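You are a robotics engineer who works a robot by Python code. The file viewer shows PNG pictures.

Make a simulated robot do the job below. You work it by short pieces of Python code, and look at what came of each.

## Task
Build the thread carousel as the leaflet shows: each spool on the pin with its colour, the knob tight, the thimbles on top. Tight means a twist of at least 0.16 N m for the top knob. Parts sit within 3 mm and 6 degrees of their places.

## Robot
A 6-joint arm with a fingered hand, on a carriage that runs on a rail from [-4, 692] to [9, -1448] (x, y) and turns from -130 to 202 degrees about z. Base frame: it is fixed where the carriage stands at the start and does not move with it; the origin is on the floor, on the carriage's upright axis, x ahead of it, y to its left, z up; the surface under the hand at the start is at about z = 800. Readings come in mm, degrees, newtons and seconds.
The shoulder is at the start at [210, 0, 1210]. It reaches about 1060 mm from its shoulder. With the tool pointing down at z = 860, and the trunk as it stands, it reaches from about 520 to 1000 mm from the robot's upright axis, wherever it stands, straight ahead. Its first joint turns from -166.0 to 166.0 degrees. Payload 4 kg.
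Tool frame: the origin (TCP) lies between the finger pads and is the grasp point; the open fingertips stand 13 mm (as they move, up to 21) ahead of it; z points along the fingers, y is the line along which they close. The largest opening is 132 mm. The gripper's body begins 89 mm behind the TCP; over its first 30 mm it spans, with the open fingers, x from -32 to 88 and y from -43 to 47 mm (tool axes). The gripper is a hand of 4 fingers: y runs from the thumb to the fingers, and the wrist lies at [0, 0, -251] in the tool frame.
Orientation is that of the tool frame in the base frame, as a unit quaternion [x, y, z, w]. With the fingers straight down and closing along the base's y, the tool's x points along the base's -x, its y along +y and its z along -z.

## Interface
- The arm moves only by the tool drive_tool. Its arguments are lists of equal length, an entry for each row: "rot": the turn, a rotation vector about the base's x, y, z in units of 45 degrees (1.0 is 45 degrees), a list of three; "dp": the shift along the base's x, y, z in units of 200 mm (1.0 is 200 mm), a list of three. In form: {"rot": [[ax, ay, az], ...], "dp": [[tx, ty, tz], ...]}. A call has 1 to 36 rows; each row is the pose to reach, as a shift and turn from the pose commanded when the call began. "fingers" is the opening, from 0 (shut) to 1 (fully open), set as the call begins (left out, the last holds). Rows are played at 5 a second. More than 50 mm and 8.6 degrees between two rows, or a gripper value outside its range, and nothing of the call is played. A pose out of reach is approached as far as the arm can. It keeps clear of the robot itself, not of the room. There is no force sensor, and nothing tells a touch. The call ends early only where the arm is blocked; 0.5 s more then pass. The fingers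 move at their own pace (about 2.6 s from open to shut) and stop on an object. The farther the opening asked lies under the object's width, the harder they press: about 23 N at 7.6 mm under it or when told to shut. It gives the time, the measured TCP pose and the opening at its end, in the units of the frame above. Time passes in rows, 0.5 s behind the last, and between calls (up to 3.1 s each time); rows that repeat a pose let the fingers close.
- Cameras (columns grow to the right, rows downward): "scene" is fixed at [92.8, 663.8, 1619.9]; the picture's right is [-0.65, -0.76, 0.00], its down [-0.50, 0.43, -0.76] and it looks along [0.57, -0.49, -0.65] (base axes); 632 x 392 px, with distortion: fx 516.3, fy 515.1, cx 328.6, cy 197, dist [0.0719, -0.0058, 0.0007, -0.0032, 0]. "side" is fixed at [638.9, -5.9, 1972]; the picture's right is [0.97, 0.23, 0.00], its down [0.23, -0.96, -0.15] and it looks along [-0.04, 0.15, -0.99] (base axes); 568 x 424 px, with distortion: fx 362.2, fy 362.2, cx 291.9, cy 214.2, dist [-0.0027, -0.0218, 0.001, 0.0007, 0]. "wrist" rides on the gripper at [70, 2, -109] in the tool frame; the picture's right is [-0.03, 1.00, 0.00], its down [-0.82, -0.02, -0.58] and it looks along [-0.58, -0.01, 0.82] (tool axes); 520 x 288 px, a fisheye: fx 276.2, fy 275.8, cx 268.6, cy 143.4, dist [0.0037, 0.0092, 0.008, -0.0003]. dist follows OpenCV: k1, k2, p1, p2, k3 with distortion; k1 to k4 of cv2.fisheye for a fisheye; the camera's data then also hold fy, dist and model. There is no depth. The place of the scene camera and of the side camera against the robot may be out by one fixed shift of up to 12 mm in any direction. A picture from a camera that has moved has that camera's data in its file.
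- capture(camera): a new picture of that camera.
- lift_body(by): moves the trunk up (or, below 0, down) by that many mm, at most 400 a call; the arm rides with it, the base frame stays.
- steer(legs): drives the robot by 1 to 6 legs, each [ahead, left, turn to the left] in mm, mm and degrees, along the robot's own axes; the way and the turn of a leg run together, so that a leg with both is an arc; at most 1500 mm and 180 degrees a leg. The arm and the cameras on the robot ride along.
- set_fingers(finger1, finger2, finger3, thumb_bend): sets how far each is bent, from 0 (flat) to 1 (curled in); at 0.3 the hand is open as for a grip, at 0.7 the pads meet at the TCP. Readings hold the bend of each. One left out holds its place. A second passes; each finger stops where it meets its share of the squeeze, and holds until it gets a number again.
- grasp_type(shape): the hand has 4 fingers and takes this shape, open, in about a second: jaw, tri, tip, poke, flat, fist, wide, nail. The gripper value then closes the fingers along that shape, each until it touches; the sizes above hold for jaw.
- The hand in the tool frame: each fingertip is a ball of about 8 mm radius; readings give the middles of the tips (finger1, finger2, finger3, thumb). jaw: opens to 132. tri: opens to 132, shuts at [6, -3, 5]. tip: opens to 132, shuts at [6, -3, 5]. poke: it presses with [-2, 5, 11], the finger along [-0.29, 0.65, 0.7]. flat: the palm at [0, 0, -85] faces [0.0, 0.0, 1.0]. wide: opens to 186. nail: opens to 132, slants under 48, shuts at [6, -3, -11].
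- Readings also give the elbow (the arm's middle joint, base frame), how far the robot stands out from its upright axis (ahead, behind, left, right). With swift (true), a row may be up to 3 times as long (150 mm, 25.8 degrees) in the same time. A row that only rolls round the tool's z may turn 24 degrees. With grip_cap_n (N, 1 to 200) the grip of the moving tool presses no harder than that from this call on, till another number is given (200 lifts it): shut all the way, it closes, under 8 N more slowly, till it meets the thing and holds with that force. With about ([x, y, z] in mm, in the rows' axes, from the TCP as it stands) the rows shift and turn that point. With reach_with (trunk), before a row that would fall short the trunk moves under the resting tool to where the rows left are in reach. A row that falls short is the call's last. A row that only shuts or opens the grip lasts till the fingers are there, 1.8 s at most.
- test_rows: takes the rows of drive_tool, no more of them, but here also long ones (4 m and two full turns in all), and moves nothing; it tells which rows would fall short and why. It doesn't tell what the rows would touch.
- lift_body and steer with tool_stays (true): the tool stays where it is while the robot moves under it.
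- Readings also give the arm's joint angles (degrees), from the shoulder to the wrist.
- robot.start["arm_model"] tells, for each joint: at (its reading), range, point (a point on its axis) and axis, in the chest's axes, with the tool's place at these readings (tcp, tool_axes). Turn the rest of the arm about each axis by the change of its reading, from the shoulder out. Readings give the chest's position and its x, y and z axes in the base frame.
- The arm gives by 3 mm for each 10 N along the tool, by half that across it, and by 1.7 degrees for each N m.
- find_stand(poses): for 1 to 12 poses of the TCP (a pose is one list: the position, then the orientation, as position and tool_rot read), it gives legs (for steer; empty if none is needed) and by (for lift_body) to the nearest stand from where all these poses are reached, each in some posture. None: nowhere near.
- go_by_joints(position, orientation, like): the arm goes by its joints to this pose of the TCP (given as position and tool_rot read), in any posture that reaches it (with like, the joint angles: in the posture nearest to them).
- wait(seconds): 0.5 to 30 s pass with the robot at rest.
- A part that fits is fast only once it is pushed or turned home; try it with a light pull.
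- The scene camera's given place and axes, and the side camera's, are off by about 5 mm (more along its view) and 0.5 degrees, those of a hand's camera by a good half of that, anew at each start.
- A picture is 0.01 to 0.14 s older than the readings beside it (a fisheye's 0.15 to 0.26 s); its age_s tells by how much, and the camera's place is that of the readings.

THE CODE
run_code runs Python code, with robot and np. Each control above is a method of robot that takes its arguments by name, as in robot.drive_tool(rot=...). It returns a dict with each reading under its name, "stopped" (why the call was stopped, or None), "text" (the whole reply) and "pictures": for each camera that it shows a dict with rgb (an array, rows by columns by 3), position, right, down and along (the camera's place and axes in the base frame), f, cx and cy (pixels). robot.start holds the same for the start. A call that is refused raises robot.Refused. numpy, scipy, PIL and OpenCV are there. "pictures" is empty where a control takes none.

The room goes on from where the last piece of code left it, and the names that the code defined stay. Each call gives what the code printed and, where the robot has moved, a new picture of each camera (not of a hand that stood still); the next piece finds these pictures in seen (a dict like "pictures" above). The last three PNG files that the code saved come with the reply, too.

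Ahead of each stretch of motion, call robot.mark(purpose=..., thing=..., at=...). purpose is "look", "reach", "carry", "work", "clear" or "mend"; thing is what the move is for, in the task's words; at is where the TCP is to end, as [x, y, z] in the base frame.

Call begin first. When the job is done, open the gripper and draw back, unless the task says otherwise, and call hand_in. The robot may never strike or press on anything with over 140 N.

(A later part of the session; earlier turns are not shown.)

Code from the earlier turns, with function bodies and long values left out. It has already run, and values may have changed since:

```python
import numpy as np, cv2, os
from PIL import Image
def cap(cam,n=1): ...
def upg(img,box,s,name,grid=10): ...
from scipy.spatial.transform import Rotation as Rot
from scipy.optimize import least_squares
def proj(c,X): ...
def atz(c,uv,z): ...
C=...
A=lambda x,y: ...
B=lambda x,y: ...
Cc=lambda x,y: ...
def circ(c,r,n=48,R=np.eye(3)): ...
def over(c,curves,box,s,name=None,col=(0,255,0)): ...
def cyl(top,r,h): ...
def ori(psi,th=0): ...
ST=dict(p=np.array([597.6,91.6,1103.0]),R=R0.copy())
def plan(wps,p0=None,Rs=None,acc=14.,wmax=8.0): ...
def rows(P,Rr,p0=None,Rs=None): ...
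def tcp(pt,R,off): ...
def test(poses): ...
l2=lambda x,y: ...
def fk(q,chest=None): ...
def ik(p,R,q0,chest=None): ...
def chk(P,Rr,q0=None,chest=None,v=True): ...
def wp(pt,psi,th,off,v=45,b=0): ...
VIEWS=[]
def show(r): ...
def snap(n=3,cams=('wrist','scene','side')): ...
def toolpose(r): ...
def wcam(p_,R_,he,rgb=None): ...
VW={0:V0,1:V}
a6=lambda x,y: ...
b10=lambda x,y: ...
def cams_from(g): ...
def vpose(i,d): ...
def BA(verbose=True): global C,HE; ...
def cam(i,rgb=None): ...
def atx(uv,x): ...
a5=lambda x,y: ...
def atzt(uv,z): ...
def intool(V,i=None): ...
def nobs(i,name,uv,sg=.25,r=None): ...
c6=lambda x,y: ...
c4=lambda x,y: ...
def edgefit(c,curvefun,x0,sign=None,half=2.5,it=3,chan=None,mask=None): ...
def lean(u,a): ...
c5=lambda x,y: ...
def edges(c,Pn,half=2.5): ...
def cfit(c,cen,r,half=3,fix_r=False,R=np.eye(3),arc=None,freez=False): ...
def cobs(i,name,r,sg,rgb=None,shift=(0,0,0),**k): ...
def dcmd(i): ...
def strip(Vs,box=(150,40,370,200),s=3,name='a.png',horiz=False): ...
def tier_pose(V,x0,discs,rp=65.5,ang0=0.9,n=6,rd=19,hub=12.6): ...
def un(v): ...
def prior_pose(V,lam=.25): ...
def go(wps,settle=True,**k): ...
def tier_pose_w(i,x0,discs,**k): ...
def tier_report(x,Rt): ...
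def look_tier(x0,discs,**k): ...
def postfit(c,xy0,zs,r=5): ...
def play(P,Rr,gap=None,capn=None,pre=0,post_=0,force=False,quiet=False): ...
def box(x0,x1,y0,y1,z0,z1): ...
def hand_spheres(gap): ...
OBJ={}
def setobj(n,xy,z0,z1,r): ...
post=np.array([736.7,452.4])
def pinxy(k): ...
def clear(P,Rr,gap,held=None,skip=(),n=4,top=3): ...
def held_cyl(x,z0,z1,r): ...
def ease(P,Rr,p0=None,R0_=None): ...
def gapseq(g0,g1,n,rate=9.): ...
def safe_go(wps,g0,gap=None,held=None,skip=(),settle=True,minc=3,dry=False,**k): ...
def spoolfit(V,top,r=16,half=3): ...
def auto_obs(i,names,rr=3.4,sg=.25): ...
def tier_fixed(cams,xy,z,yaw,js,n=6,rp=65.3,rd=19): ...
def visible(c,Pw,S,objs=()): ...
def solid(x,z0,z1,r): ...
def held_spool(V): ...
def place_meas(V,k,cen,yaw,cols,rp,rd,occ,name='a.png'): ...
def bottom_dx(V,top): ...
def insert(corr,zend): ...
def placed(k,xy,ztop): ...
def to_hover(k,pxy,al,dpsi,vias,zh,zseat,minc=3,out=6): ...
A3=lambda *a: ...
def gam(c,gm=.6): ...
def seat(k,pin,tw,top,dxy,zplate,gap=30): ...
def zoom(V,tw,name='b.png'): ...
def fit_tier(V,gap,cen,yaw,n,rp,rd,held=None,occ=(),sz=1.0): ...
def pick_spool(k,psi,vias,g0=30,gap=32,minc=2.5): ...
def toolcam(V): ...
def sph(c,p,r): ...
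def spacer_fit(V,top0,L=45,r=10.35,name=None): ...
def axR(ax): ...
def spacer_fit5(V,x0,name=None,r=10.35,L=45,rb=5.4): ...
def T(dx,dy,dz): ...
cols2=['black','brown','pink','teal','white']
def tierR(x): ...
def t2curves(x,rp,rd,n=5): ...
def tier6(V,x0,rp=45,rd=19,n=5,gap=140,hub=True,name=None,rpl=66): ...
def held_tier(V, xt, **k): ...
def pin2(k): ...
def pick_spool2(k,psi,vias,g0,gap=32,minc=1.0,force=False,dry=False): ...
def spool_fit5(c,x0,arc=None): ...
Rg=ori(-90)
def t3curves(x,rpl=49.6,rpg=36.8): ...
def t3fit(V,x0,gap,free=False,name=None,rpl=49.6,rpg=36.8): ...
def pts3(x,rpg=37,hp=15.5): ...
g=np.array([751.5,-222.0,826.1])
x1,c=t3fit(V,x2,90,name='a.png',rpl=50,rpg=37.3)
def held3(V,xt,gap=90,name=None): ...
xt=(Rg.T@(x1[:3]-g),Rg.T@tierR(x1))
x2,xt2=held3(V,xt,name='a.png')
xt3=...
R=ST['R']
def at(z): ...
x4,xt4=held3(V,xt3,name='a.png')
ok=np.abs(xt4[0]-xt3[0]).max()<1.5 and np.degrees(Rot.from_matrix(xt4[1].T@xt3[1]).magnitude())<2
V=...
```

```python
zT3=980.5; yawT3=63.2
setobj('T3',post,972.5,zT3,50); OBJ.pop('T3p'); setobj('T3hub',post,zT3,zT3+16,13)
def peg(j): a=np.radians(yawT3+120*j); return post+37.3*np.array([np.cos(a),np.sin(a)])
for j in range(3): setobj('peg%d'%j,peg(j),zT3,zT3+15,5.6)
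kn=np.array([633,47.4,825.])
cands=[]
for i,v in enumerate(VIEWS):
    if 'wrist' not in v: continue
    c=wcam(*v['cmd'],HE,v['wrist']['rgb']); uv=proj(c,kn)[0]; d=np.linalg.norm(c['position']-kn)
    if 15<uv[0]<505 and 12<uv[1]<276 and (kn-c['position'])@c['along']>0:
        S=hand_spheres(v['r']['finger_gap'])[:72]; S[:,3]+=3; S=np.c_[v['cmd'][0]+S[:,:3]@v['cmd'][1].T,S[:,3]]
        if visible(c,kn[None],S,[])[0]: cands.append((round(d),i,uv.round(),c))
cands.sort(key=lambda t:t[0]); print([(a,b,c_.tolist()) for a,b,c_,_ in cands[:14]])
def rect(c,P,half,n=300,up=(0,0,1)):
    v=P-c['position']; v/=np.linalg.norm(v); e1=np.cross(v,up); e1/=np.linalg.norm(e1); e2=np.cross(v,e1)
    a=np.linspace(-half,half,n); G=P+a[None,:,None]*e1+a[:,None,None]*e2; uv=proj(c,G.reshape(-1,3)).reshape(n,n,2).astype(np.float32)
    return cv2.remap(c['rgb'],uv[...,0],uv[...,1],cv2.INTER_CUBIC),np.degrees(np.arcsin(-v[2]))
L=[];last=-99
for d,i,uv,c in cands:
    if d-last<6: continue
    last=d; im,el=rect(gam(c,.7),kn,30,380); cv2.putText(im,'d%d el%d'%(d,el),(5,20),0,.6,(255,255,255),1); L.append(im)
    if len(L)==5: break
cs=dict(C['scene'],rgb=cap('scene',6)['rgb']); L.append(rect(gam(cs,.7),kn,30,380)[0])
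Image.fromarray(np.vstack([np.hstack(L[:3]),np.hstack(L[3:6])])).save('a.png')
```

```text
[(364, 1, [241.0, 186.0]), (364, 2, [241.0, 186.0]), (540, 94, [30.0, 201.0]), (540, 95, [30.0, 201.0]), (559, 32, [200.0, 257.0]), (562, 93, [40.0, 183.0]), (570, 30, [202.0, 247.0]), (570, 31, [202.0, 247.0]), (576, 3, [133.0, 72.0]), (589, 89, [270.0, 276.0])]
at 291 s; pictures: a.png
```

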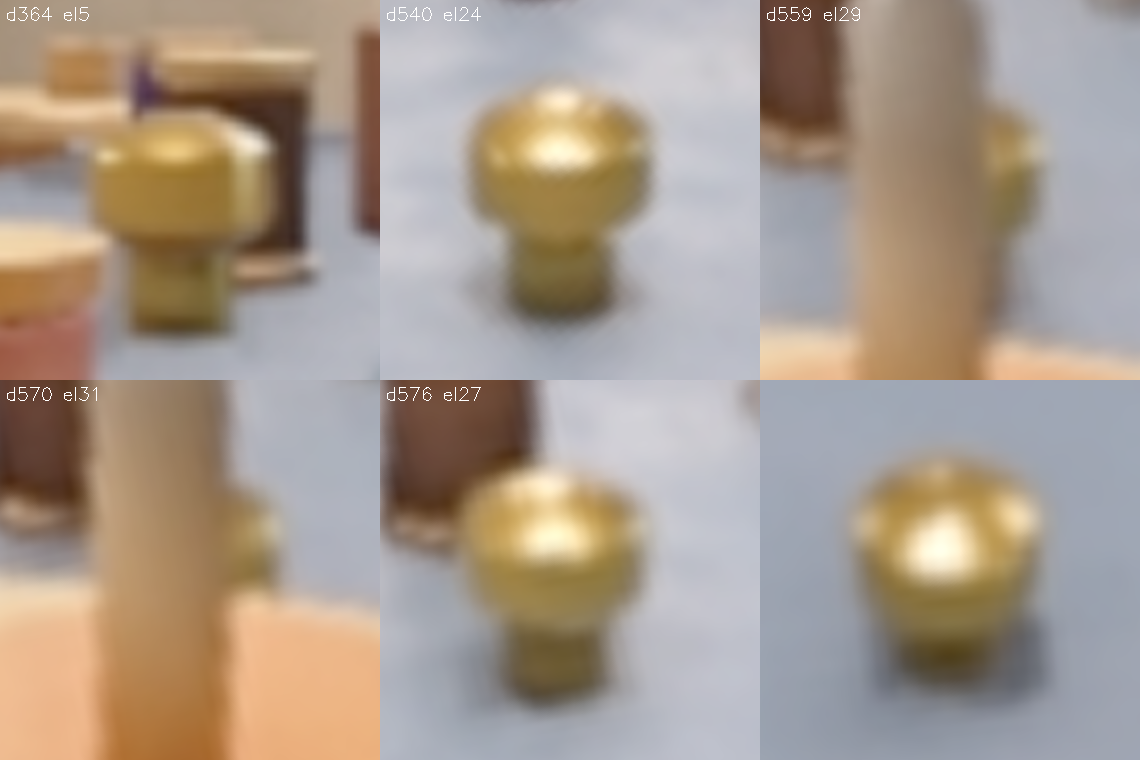

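```python
kn=np.array([633,47.4,806.]); setobj('knob',kn,806,840,14.4)
Rg=ori(80); g=kn+[0,0,28]; hov=g+[0,0,30]
robot.mark(purpose='reach',thing='top knob',at=g.round().tolist())
R=ST['R']; p=ST['p']
wps=[(np.r_[p[:2],1050],R,34,20),([680,250,1010],ori(10),46,110),(hov+[0,0,40],Rg,46,36),(hov,Rg,20,0)]
safe_go(wps,112,gap=33,minc=2)
V=snap(4); VW[max(VW)+1]=V
upg(gam(V['wrist'],.8)['rgb'],(200,30,320,150),8,'a.png')
```

```text
clear [(4.3, 'T3', 0.2), (12.2, 'peg1', 1.5), (13.8, 'post', 5.2)]
n 24 ok min [ -41.   34.   71.    0.    9. -164.] max [ -6.  54. 127.   0.  59.   7.] step [ 3.  3.  5.  0.  3. 10.] end [  -6.   45.  126.    0.    9. -164.]
t 296.2 stop None pos [633.6, 47.3, 864.6] cmd [633.   47.4 864. ] rot [-0.645, 0.764, 0.002, -0.001] gap 34.1 q [-6.3, 45.1, 0.0, 125.9, 0.9, 9.2, -164.8] chest [210.9, -0.5, 1211.2]
  tips [[17.7, 24.4, 5.3], [-17.6, 24.2, 4.7], [-18.0, -24.7, 4.7], [18.8, -24.7, 4.6]] bend [0.6, 0.6, 0.6, 0.59]
at 296 s; pictures: scene, wrist, side, a.png
```

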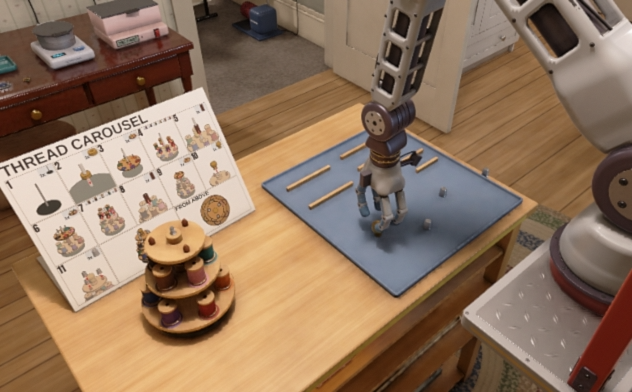

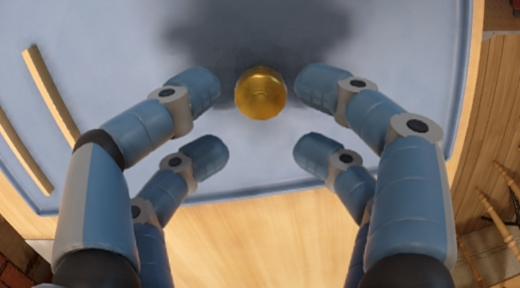

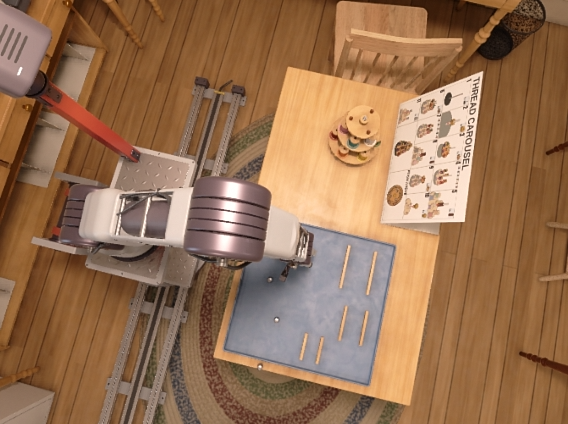

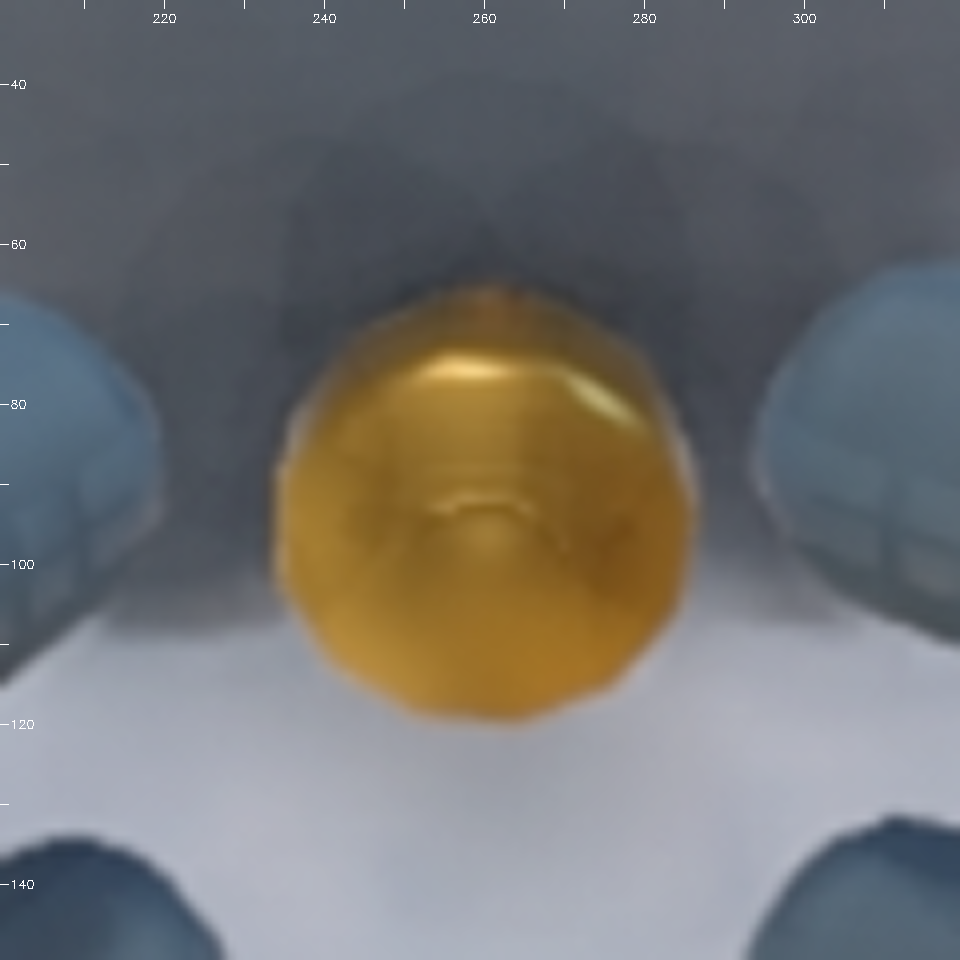

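```python
pt,Rt=V['cmd']; cw=wcam(pt,Rt,HE,V['wrist']['rgb'])
def poly(cen,r,n,ang,m=12,R=np.eye(3)):
    a=np.radians(ang)+2*np.pi*np.arange(n+1)/n; Vv=np.c_[r*np.cos(a),r*np.sin(a),0*a]
    t=(np.arange(m)+.5)/m; P=(Vv[:-1,None]*(1-t)[None,:,None]+Vv[1:,None]*t[None,:,None]).reshape(-1,3); return np.asarray(cen)+P@R.T
a=cfit(cw,[633,47.4,834.5],14.2,half=4,arc=lambda uv:uv[:,1]>92); print(a)
Pn=circ(a[0],a[1],180); tg,N,ok=edges(cw,Pn,3); Q=atz(cw,tg,834.5); m=ok&(tg[:,1]>88)
res=[]
for n in range(8,17):
    best=None
    for a0 in np.linspace(0,360/n,6,endpoint=False):
        def f(y):
            d=Q[m,:2]-y[:2]; th=np.arctan2(d[:,1],d[:,0])-np.radians(y[3]); w=2*np.pi/n; ph=(th%w)-w/2
            return np.linalg.norm(d,axis=1)*np.cos(ph)-y[2]*np.cos(w/2)
        s=least_squares(f,[*a[0][:2],14.5,a0],loss='cauchy',f_scale=.15)
        if best is None or s.cost<best.cost: best=s
    print(n,best.x,np.std(best.fun).round(3))
    res.append((best.cost,n,best.x))
_,nf,y=min(res,key=lambda t:t[0])
cv=[poly([y[0],y[1],z],y[2],nf,y[3]) for z in (834.5,823.5)]+[circ([y[0],y[1],806],8.2),np.array([[y[0],y[1],840]])]
over(gam(cw,.7),cv,(220,50,300,130),12,'a.png')
```

```text
(array([632.8 ,  45.21, 834.5 ]), np.float64(14.187878433411992), np.float64(0.13526690275724973), np.float64(0.5773195876288659))
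8 [632.91  45.18  15.19   5.19] 0.355
9 [632.65  45.04  14.95  -4.59] 0.303
10 [632.81  45.06  14.79   2.84] 0.237
11 [632.77  45.22  14.64  21.39] 0.227
12 [632.78  45.13  14.59  -1.71] 0.139
13 [632.71  45.13  14.54   3.5 ] 0.189
14 [632.75  45.08  14.56  11.79] 0.22
15 [632.75  45.08  14.52  -5.16] 0.19
16 [632.8   45.15  14.45  18.46] 0.197
at 296 s; pictures: a.png
```

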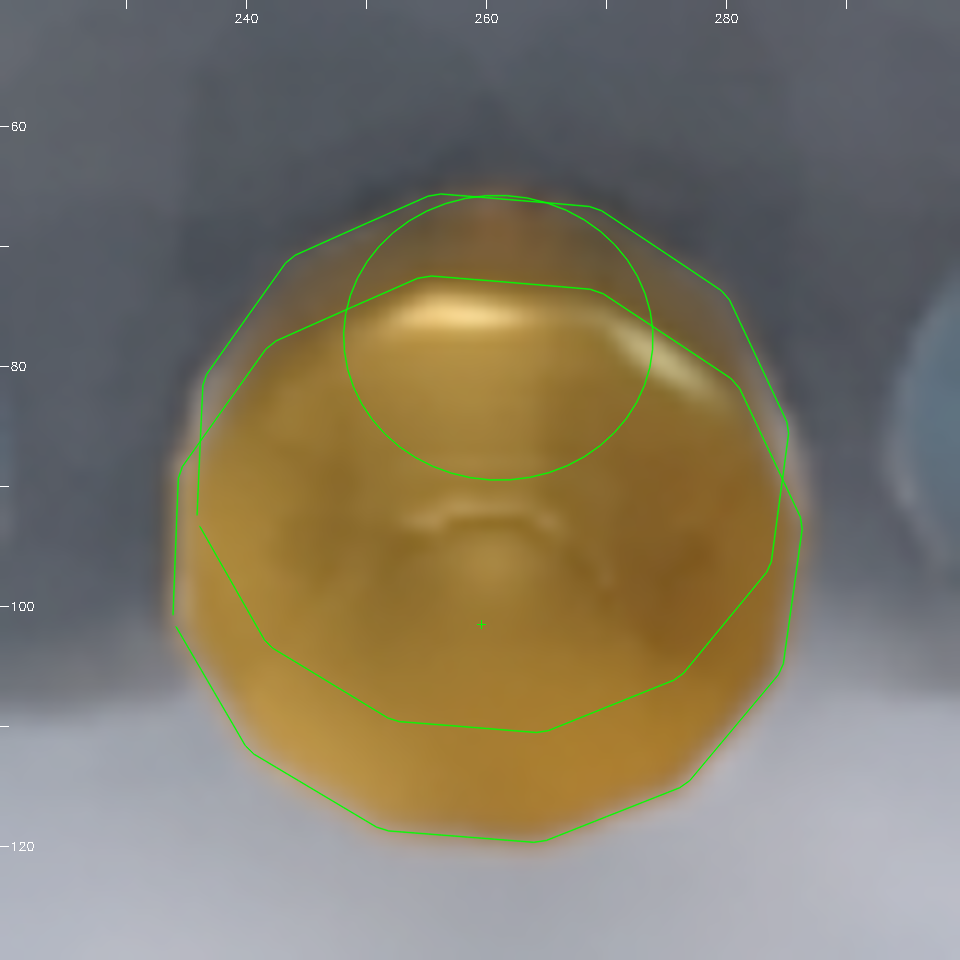

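```python
g=np.array([632.8,45.2,834.0])
go([(g+[0,0,22],Rg,10,4),(g,Rg,12,0)],settle=True)
V0=snap(3,('wrist',))
play([g]*10,[Rg]*10,gap=0,capn=200,quiet=True)
V=snap(3,('wrist',))
strip([V0,V],box=(180,50,340,200),s=5,horiz=True)
```

```text
n 5 ok min [  -6.   46.  125.    0.    6. -164.] max [  -6.   49.  126.    0.    8. -164.] step [0. 1. 0. 1. 1. 1.] end [  -6.   49.  125.    0.    6. -164.]
t 297.6 stop None pos [632.7, 45.5, 834.1] cmd [632.8  45.2 834. ] rot [-0.645, 0.764, 0.002, -0.001] gap 34.1 q [-6.0, 49.4, 0.0, 124.8, 1.2, 5.9, -165.4] chest [210.9, -0.6, 1211.2]
  tips [[17.7, 24.4, 5.3], [-17.6, 24.2, 4.7], [-18.0, -24.7, 4.7], [18.8, -24.7, 4.6]] bend [0.6, 0.6, 0.6, 0.59]
t 301.0 stop None pos [632.0, 45.5, 832.8] cmd [632.8  45.2 834. ] rot [-0.645, 0.764, 0.002, -0.001] gap 3.9 q [-6.0, 49.5, 0.0, 124.8, 1.2, 5.8, -165.4] chest [211.0, -0.6, 1211.2]
  tips [[18.1, 4.6, 3.8], [-18.1, 5.2, 2.4], [-17.9, -7.7, 3.5], [19.4, -6.4, 4.5]] bend [0.71, 0.72, 0.71, 0.71]
at 301 s; pictures: scene, wrist, side, a.png
```

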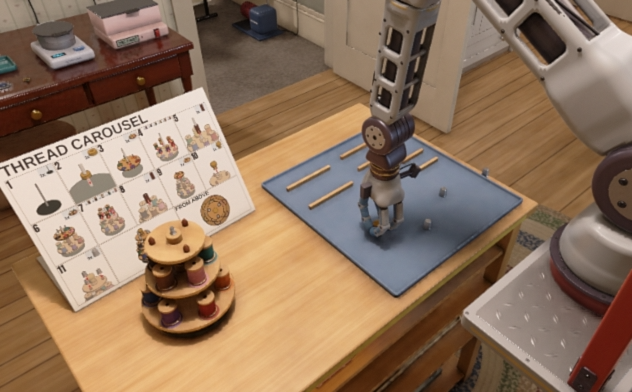

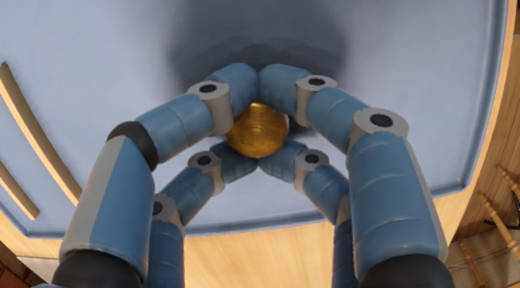

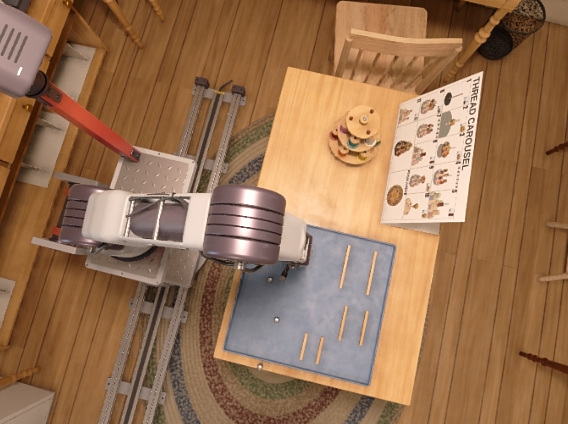

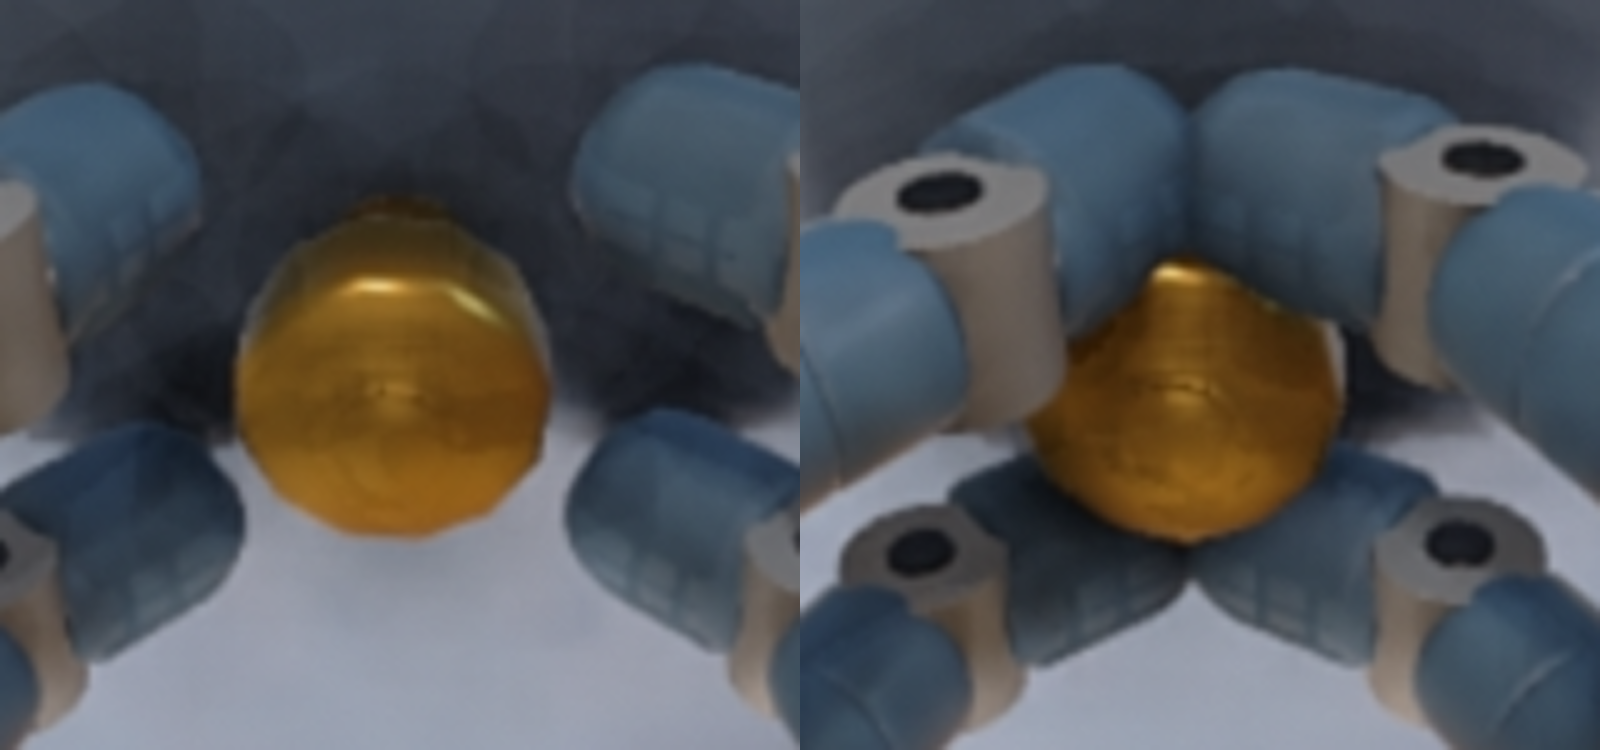

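```python
def knobfit(V,x0,r=14.55,fixz=False,name=None,vmin=None,quiet=False):
    c=toolcam(V); x=np.array(x0[:4],float); S=hand_spheres(V['r']['finger_gap'] if V['r']['finger_gap']>12 else -4)[:72]; S=S[S[:,0]>0]; S[:,3]+=.5
    for it,h in enumerate((4,2.5,1.8,1.8)):
        Pn=circ(x[:3],r-.25,180); tg,N,ok=edges(c,Pn,h); m=ok&(Pn[:,0]-x[0]<3)&visible(c,Pn,S,[])
        def f(y):
            z=x0[2] if fixz else y[2]; d=atz(c,tg[m],z)[:,:2]-y[:2]; th=np.arctan2(d[:,1],d[:,0])-np.radians(y[3]); w=np.pi/6; ph=(th%w)-w/2
            return np.r_[np.linalg.norm(d,axis=1)*np.cos(ph)-r*np.cos(w/2),1e-3*(y[2]-x0[2])]
        s=min((least_squares(f,np.r_[x[:3],a0],loss='cauchy',f_scale=.12) for a0 in (0,7.5,15,22.5)),key=lambda s:s.cost); x=s.x; x[3]%=30
    if fixz: x[2]=x0[2]
    if not quiet: print('  knob',x,'res',np.median(np.abs(s.fun)).round(3),'n',m.sum())
    if name: over(gam(c,.6),[poly(x[:3],r,12,x[3],4),poly(x[:3]+[0,0,11],r,12,x[3],4),circ(x[:3]+[0,0,28.5],8.2)],(210,70,310,175),9,name)
    return x
k0=knobfit(V0,[0,0,-.5,0],name='b.png'); k1=knobfit(V,k0)
robot.mark(purpose='carry',thing='top knob',at=[737,452,1036])
go([(g+[0,0,5],Rg,5,0),(g+[0,0,14],Rg,9,0)],settle=False)
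V=snap(3); k2=knobfit(V,k1,name='a.png')
pt,Rt=V['cmd']; u=proj(V['scene'],g)[0].round().astype(int)
over(gam(V['scene'],.7),[circ(pt+Rt@(k2[:3]+[0,0,28.5]),8.2),circ(pt+Rt@k2[:3],14.4)],(u[0]-25,u[1]-28,u[0]+25,u[1]+22),14,'c.png')
```

```text
knob [-0.13 -0.4  -2.07 21.48] res 0.049 n 103
  knob [ 0.21 -1.4  -2.29  3.32] res 0.121 n 99
n 3 ok min [  -6.   47.  125.    0.    6. -164.] max [  -6.   49.  126.    0.    7. -164.] step [0. 1. 0. 1. 1. 1.] end [  -6.   47.  126.    0.    7. -164.]
t 302.1 stop None pos [632.5, 46.1, 846.7] cmd [632.8  45.2 848. ] rot [-0.645, 0.764, 0.002, -0.001] gap 3.0 q [-6.1, 47.4, 0.0, 125.6, 1.0, 7.1, -165.1] chest [210.9, -0.6, 1211.2]
  tips [[18.7, 4.9, 2.5], [-17.9, 3.7, 2.0], [-17.8, -6.7, 2.7], [19.7, -4.8, 4.1]] bend [0.72, 0.72, 0.71, 0.71]
  knob [ 0.82 -1.42 -2.8  29.22] res 0.102 n 98
at 302 s; pictures: scene, wrist, side, b.png, a.png, c.png
```

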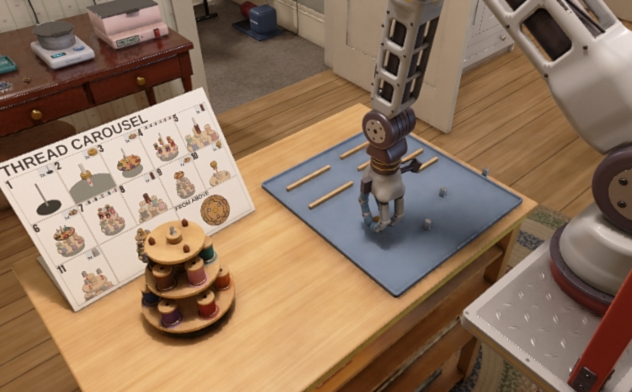

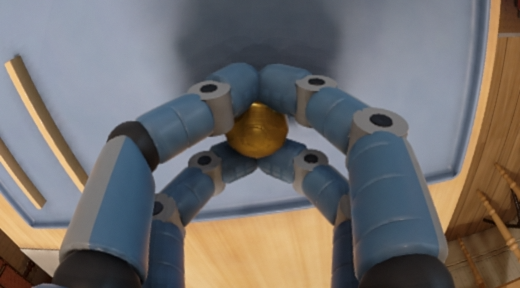

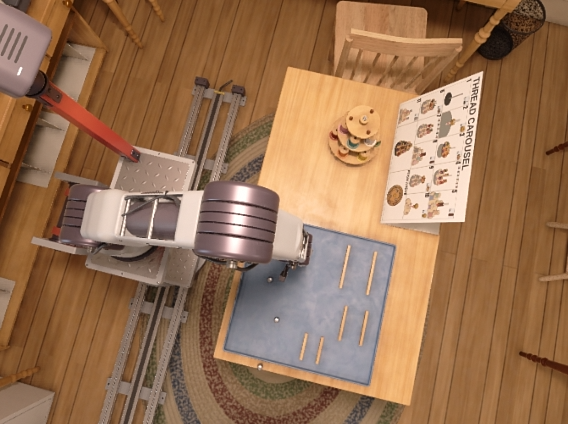

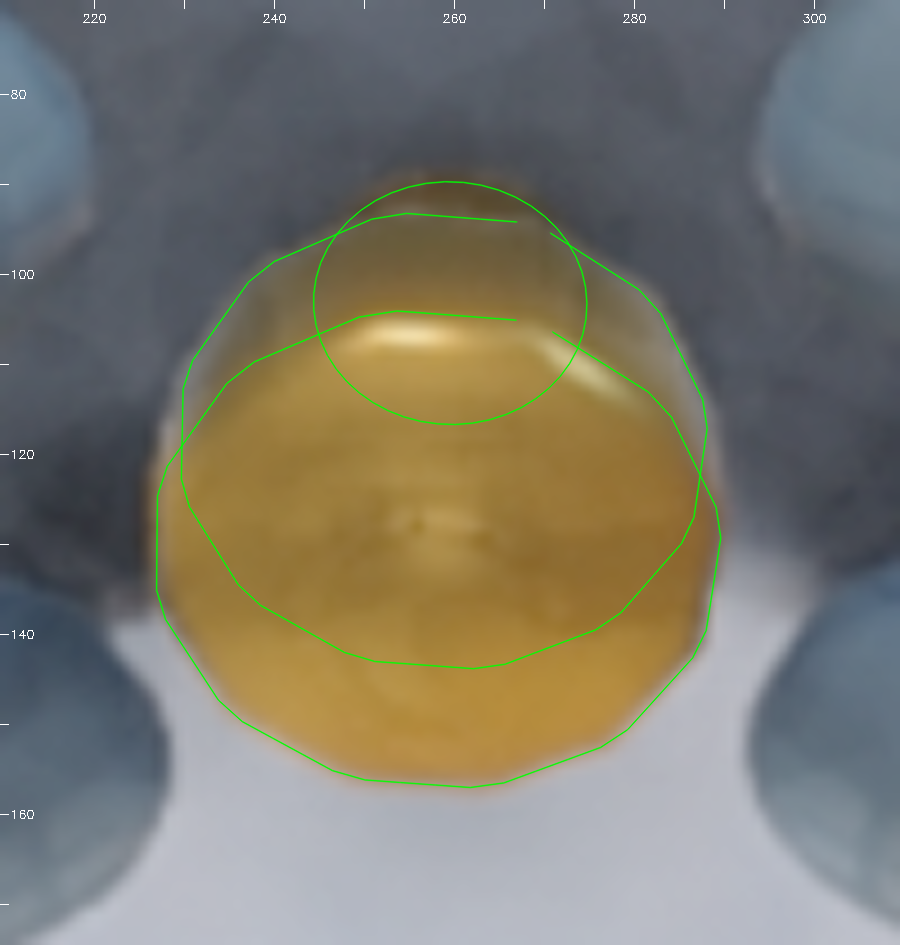

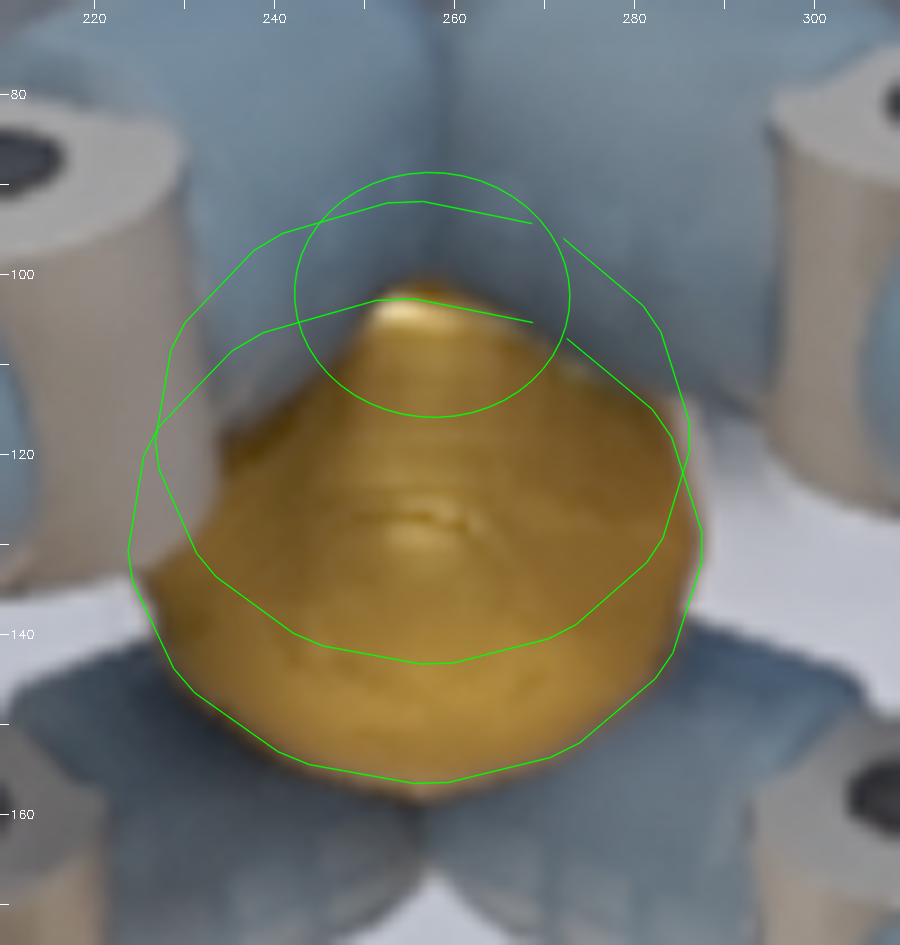

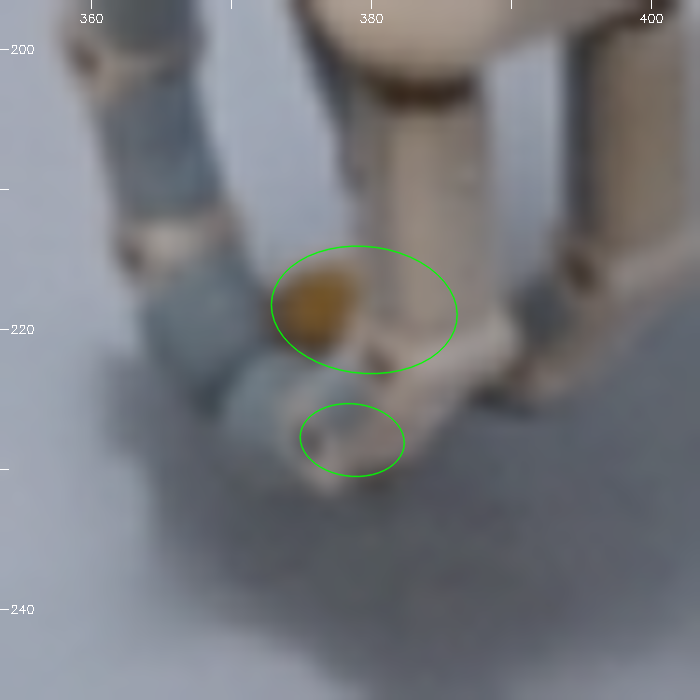

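```python
Rp=ori(118); hov=np.r_[post,1045]-Rp@[k2[0],k2[1],0]
HK=np.vstack([held_cyl(0,-7,13,14.6),held_cyl(0,13,27.5,8.2)])
safe_go([(ST['p']+[4,14,70],ori(83),30,45),(hov+[-22,-85,18],ori(115),42,60),(hov+[0,0,12],Rp,22,10),(hov,Rp,10,0)],3,held=HK,skip=('knob',),minc=3)
V=snap(4); VW[max(VW)+1]=V; k3=knobfit(V,k2,name='a.png')
pt,Rt=V['cmd']; cw=wcam(pt,Rt,HE,V['wrist']['rgb'])
cv=[circ(pt+Rt@(k3[:3]+[0,0,29.5]),8.2),circ(pt+Rt@k3[:3],14.4),circ(np.r_[post,1011],3.2),circ(np.r_[post,996.5],12.6)]
cs=dict(C['scene'],rgb=cap('scene',5)['rgb']); cd=dict(C['side'],rgb=cap('side',5)['rgb'])
u=proj(cs,np.r_[post,1020])[0].round().astype(int); i1=over(gam(cs,.7),cv,(u[0]-25,u[1]-28,u[0]+25,u[1]+27),13)
u=proj(cd,np.r_[post,1020])[0].round().astype(int); i2=over(gam(cd,.7),cv,(u[0]-25,u[1]-28,u[0]+25,u[1]+27),13)
Image.fromarray(np.hstack([i1,i2])).save('b.png')
over(gam(cw,.8),t3curves(np.r_[post,zT3,0,0,yawT3],50,37.3)+[circ(np.r_[pin2(k),953],3.4) for k in cols2],(150,0,370,200),5,'c.png')
```

```text
clear [(6.5, 'post', 19.0), (21.0, 'T3hub', 19.0), (31.9, 'peg1', 19.0)]
n 19 ok min [ -41.   35.   71.    0.    8. -168.] max [  -6.   50.  126.    0.   60. -164.] step [4. 3. 6. 1. 5. 1.] end [ -41.   50.   71.    0.   59. -167.]
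t 306.1 stop None pos [735.2, 452.0, 1045.4] cmd [ 735.1  452.5 1045. ] rot [0.858, -0.514, 0.002, -0.002] gap 2.7 q [-40.8, 49.5, 0.0, 71.3, 0.0, 58.9, -167.3] chest [210.9, -0.7, 1211.2]
  tips [[18.7, 4.9, 2.5], [-17.9, 3.7, 2.0], [-17.8, -6.7, 2.7], [19.7, -4.8, 4.1]] bend [0.72, 0.73, 0.71, 0.72]
  knob [ 0.14 -1.85 -1.62  0.58] res 0.109 n 98
at 306 s; pictures: scene, wrist, side, a.png, b.png, c.png
```

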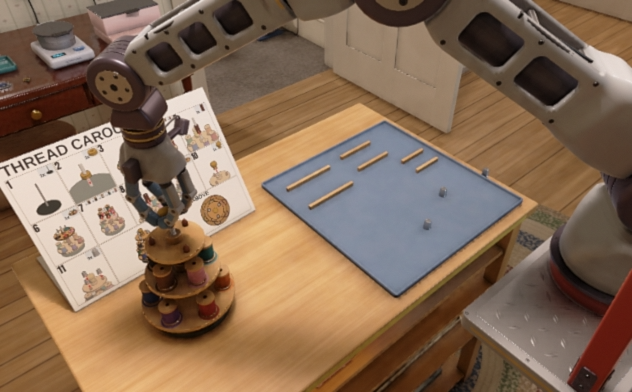

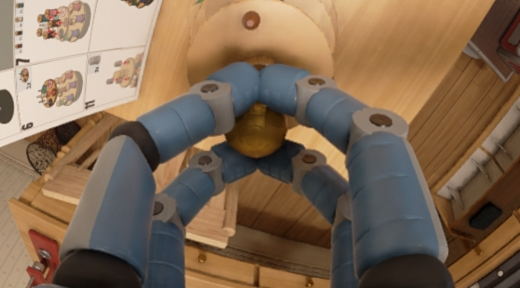

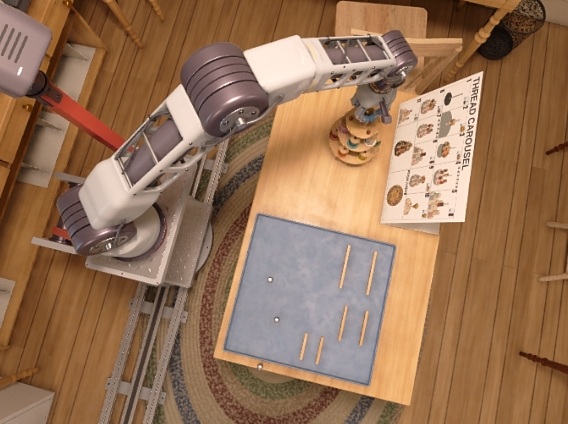

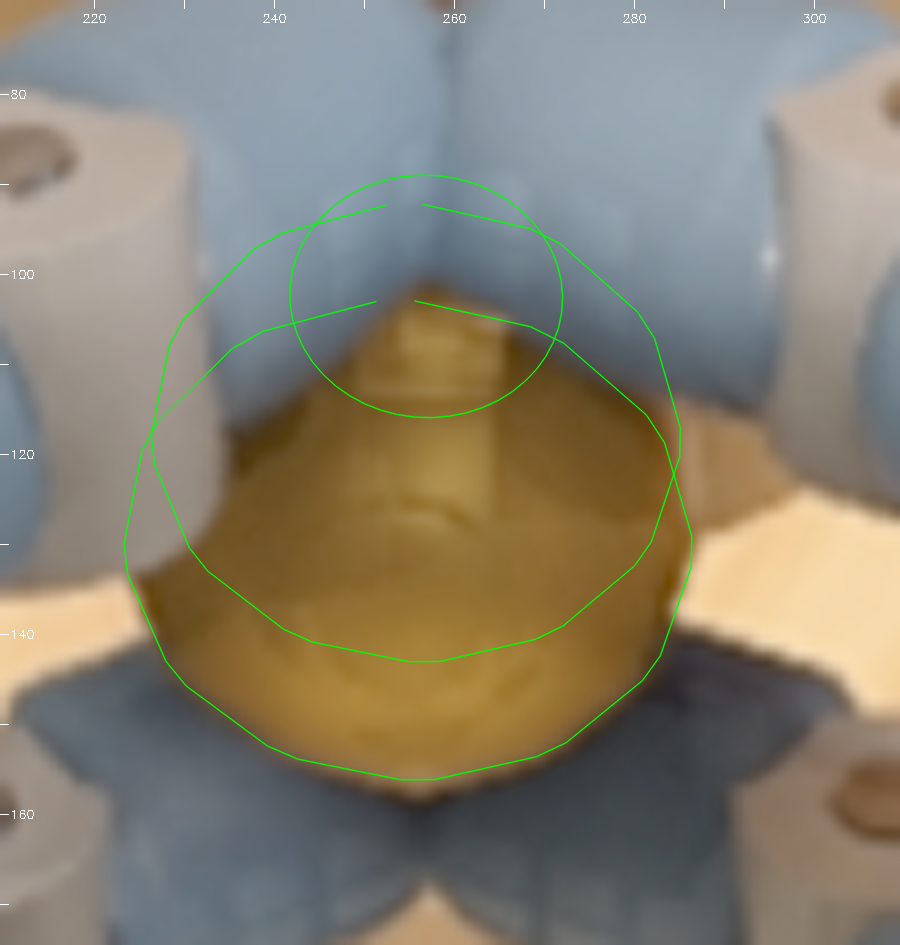

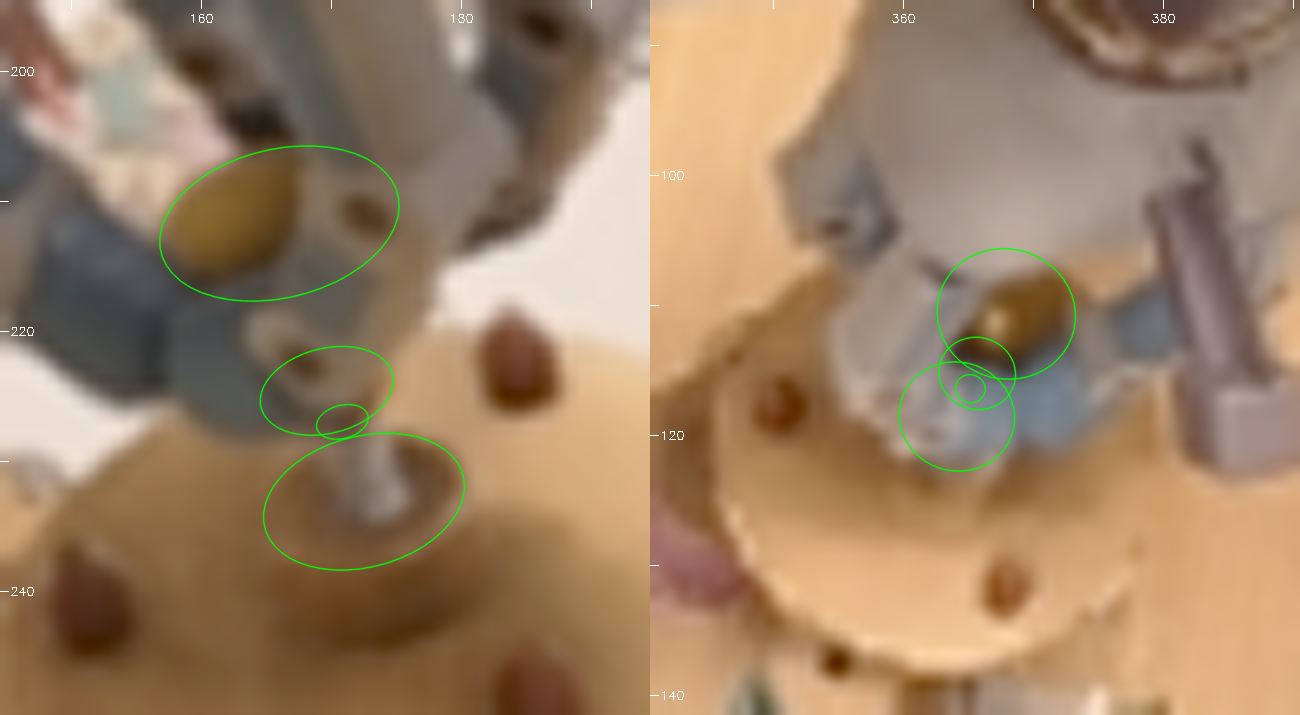

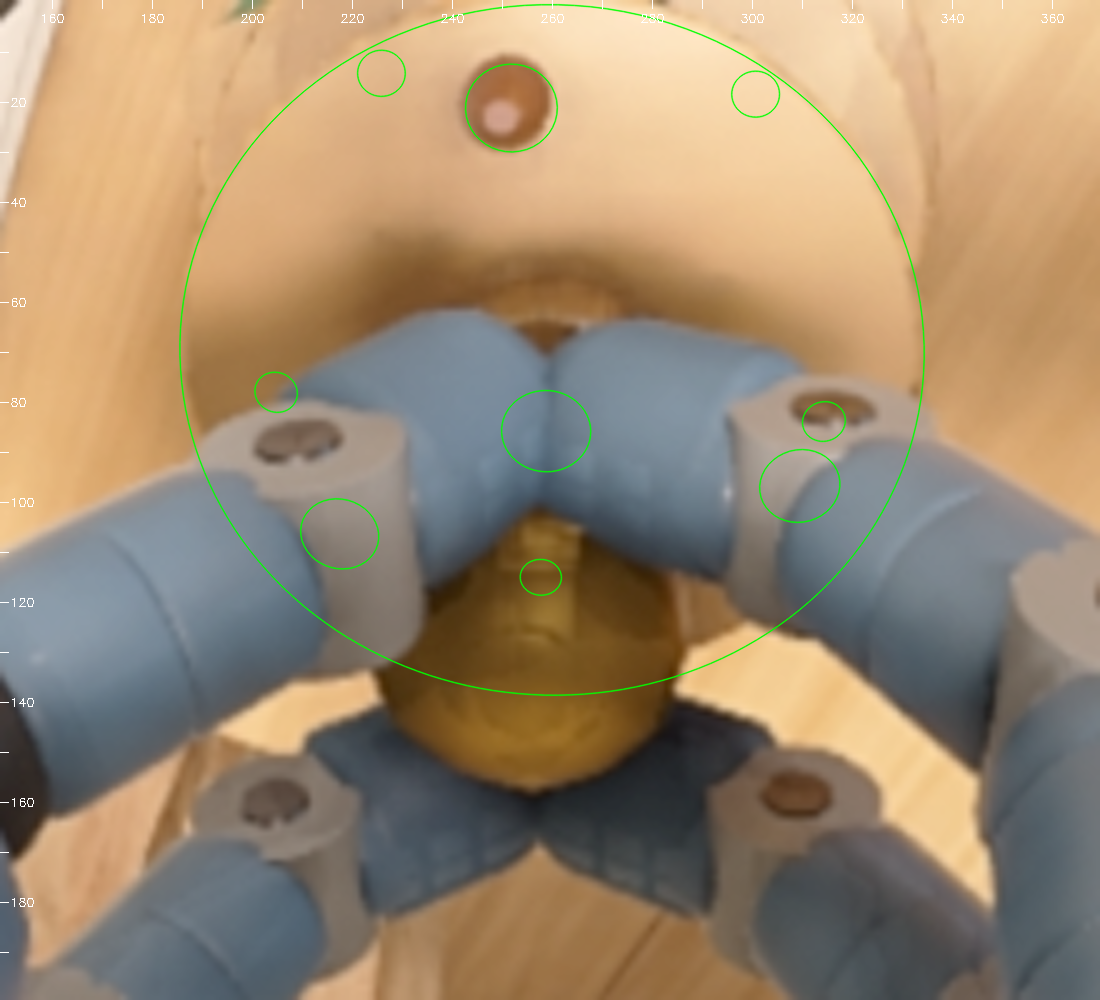

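```python
a=cfit(cw,np.r_[peg(2),zT3],5.6,half=3,fix_r=True,arc=lambda uv:uv[:,1]<23); print(a, Rt.T@(a[0]-np.r_[peg(2),zT3]))
a=cfit(cw,np.r_[peg(2),zT3+15],2.1,half=2,fix_r=True); print(a, Rt.T@(a[0]-np.r_[peg(2),zT3+15]))
over(gam(cw,.8),[circ(np.r_[post,zT3],13),circ(np.r_[post,zT3+16],13),circ(np.r_[post,zT3+16],12),circ(np.r_[peg(2),zT3+15],2.1),circ(np.r_[peg(2),zT3],5.6)],(225,5,295,80),12,'a.png')
print('post in tool',Rt.T@(np.r_[post,1011]-pt))
for z in (-1.6,-2.3,-3): knobfit(V,[0.3,-1.6,z,0],fixz=True)
```

```text
(array([758.11, 420.51, 980.5 ]), 5.6, np.float64(0.20338627668354575), np.float64(0.6288659793814433)) [ 1.06 -0.55  0.  ]
(array([757.57, 421.63, 995.5 ]), 2.1, np.float64(0.5672628936482416), np.float64(0.8865979381443299)) [-0.18 -0.6   0.  ]
post in tool [ 0.82 -1.42 34.  ]
  knob [ 0.12 -1.85 -1.6   0.59] res 0.109 n 98
  knob [ 0.71 -1.8  -2.3   0.75] res 0.119 n 98
  knob [ 1.28 -1.77 -3.    1.15] res 0.131 n 96
at 306 s; pictures: a.png
```

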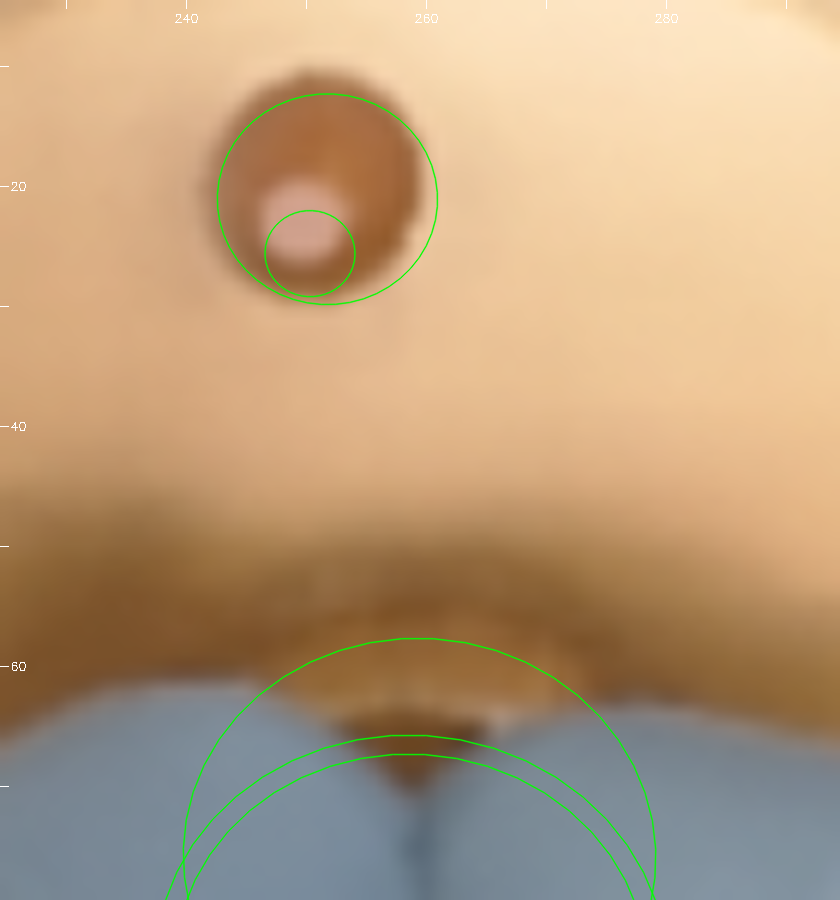

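```python
R=ST['R']; p0=ST['p']+R@[1.5,-.1,0]
P=[np.r_[p0[:2],z] for z in (1044,1042,1039.5,1037.5,1035.5,1034.2,1034)]
play(P,[R]*len(P))
V=snap(4); k4=knobfit(V,k3,name='a.png'); knobfit(V,[0.3,-1.6,-2.3,0],fixz=True)
pt,Rt=V['cmd']; cw=wcam(pt,Rt,HE,V['wrist']['rgb'])
over(gam(cw,.8),[circ(np.r_[post,zT3],13),circ(np.r_[post,zT3+16],13),circ(np.r_[post,zT3],50,96),circ(np.r_[peg(2),zT3+15],2.1),circ(np.r_[peg(2),zT3],5.6)],(170,0,350,170),6,'b.png')
a=cfit(cw,np.r_[peg(2),zT3],5.6,half=3,fix_r=True,arc=lambda uv:uv[:,1]<np.median(uv[:,1])+2); print(a, Rt.T@(a[0]-np.r_[peg(2),zT3]))
cs=dict(C['scene'],rgb=cap('scene',5)['rgb']); u=proj(cs,np.r_[post,1015])[0].round().astype(int)
over(gam(cs,.7),[circ(pt+Rt@(k4[:3]+[0,0,29.5]),8.2),circ(pt+Rt@k4[:3],14.4),circ(np.r_[post,996.5],12.6)],(u[0]-25,u[1]-28,u[0]+25,u[1]+27),14,'c.png')
```

```text
n 7 ok min [ -41.   50.   71.    0.   58. -167.] max [ -41.   50.   71.    0.   59. -167.] step [0. 0. 0. 0. 0. 0.] end [ -41.   50.   71.    0.   58. -167.]
t 307.8 stop None pos [736.1, 451.9, 1034.7] cmd [ 735.9  451.2 1034. ] rot [0.858, -0.514, 0.002, -0.001] gap 2.7 q [-40.6, 50.3, 0.0, 71.6, 0.0, 57.9, -167.5] chest [211.0, -0.6, 1211.2]
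  tips [[18.0, 4.6, 4.3], [-17.9, 3.7, 2.0], [-17.8, -6.7, 2.7], [19.7, -4.8, 4.1]] bend [0.72, 0.73, 0.71, 0.72]
  knob [-0.19 -1.85 -1.22  2.49] res 0.112 n 96
  knob [ 0.66 -1.83 -2.3   3.02] res 0.148 n 96
(array([756.57, 420.76, 980.5 ]), 5.6, np.float64(0.17636035420627796), np.float64(0.5773195876288659)) [0.12 0.69 0.  ]
at 308 s; pictures: scene, wrist, side, a.png, b.png, c.png
```

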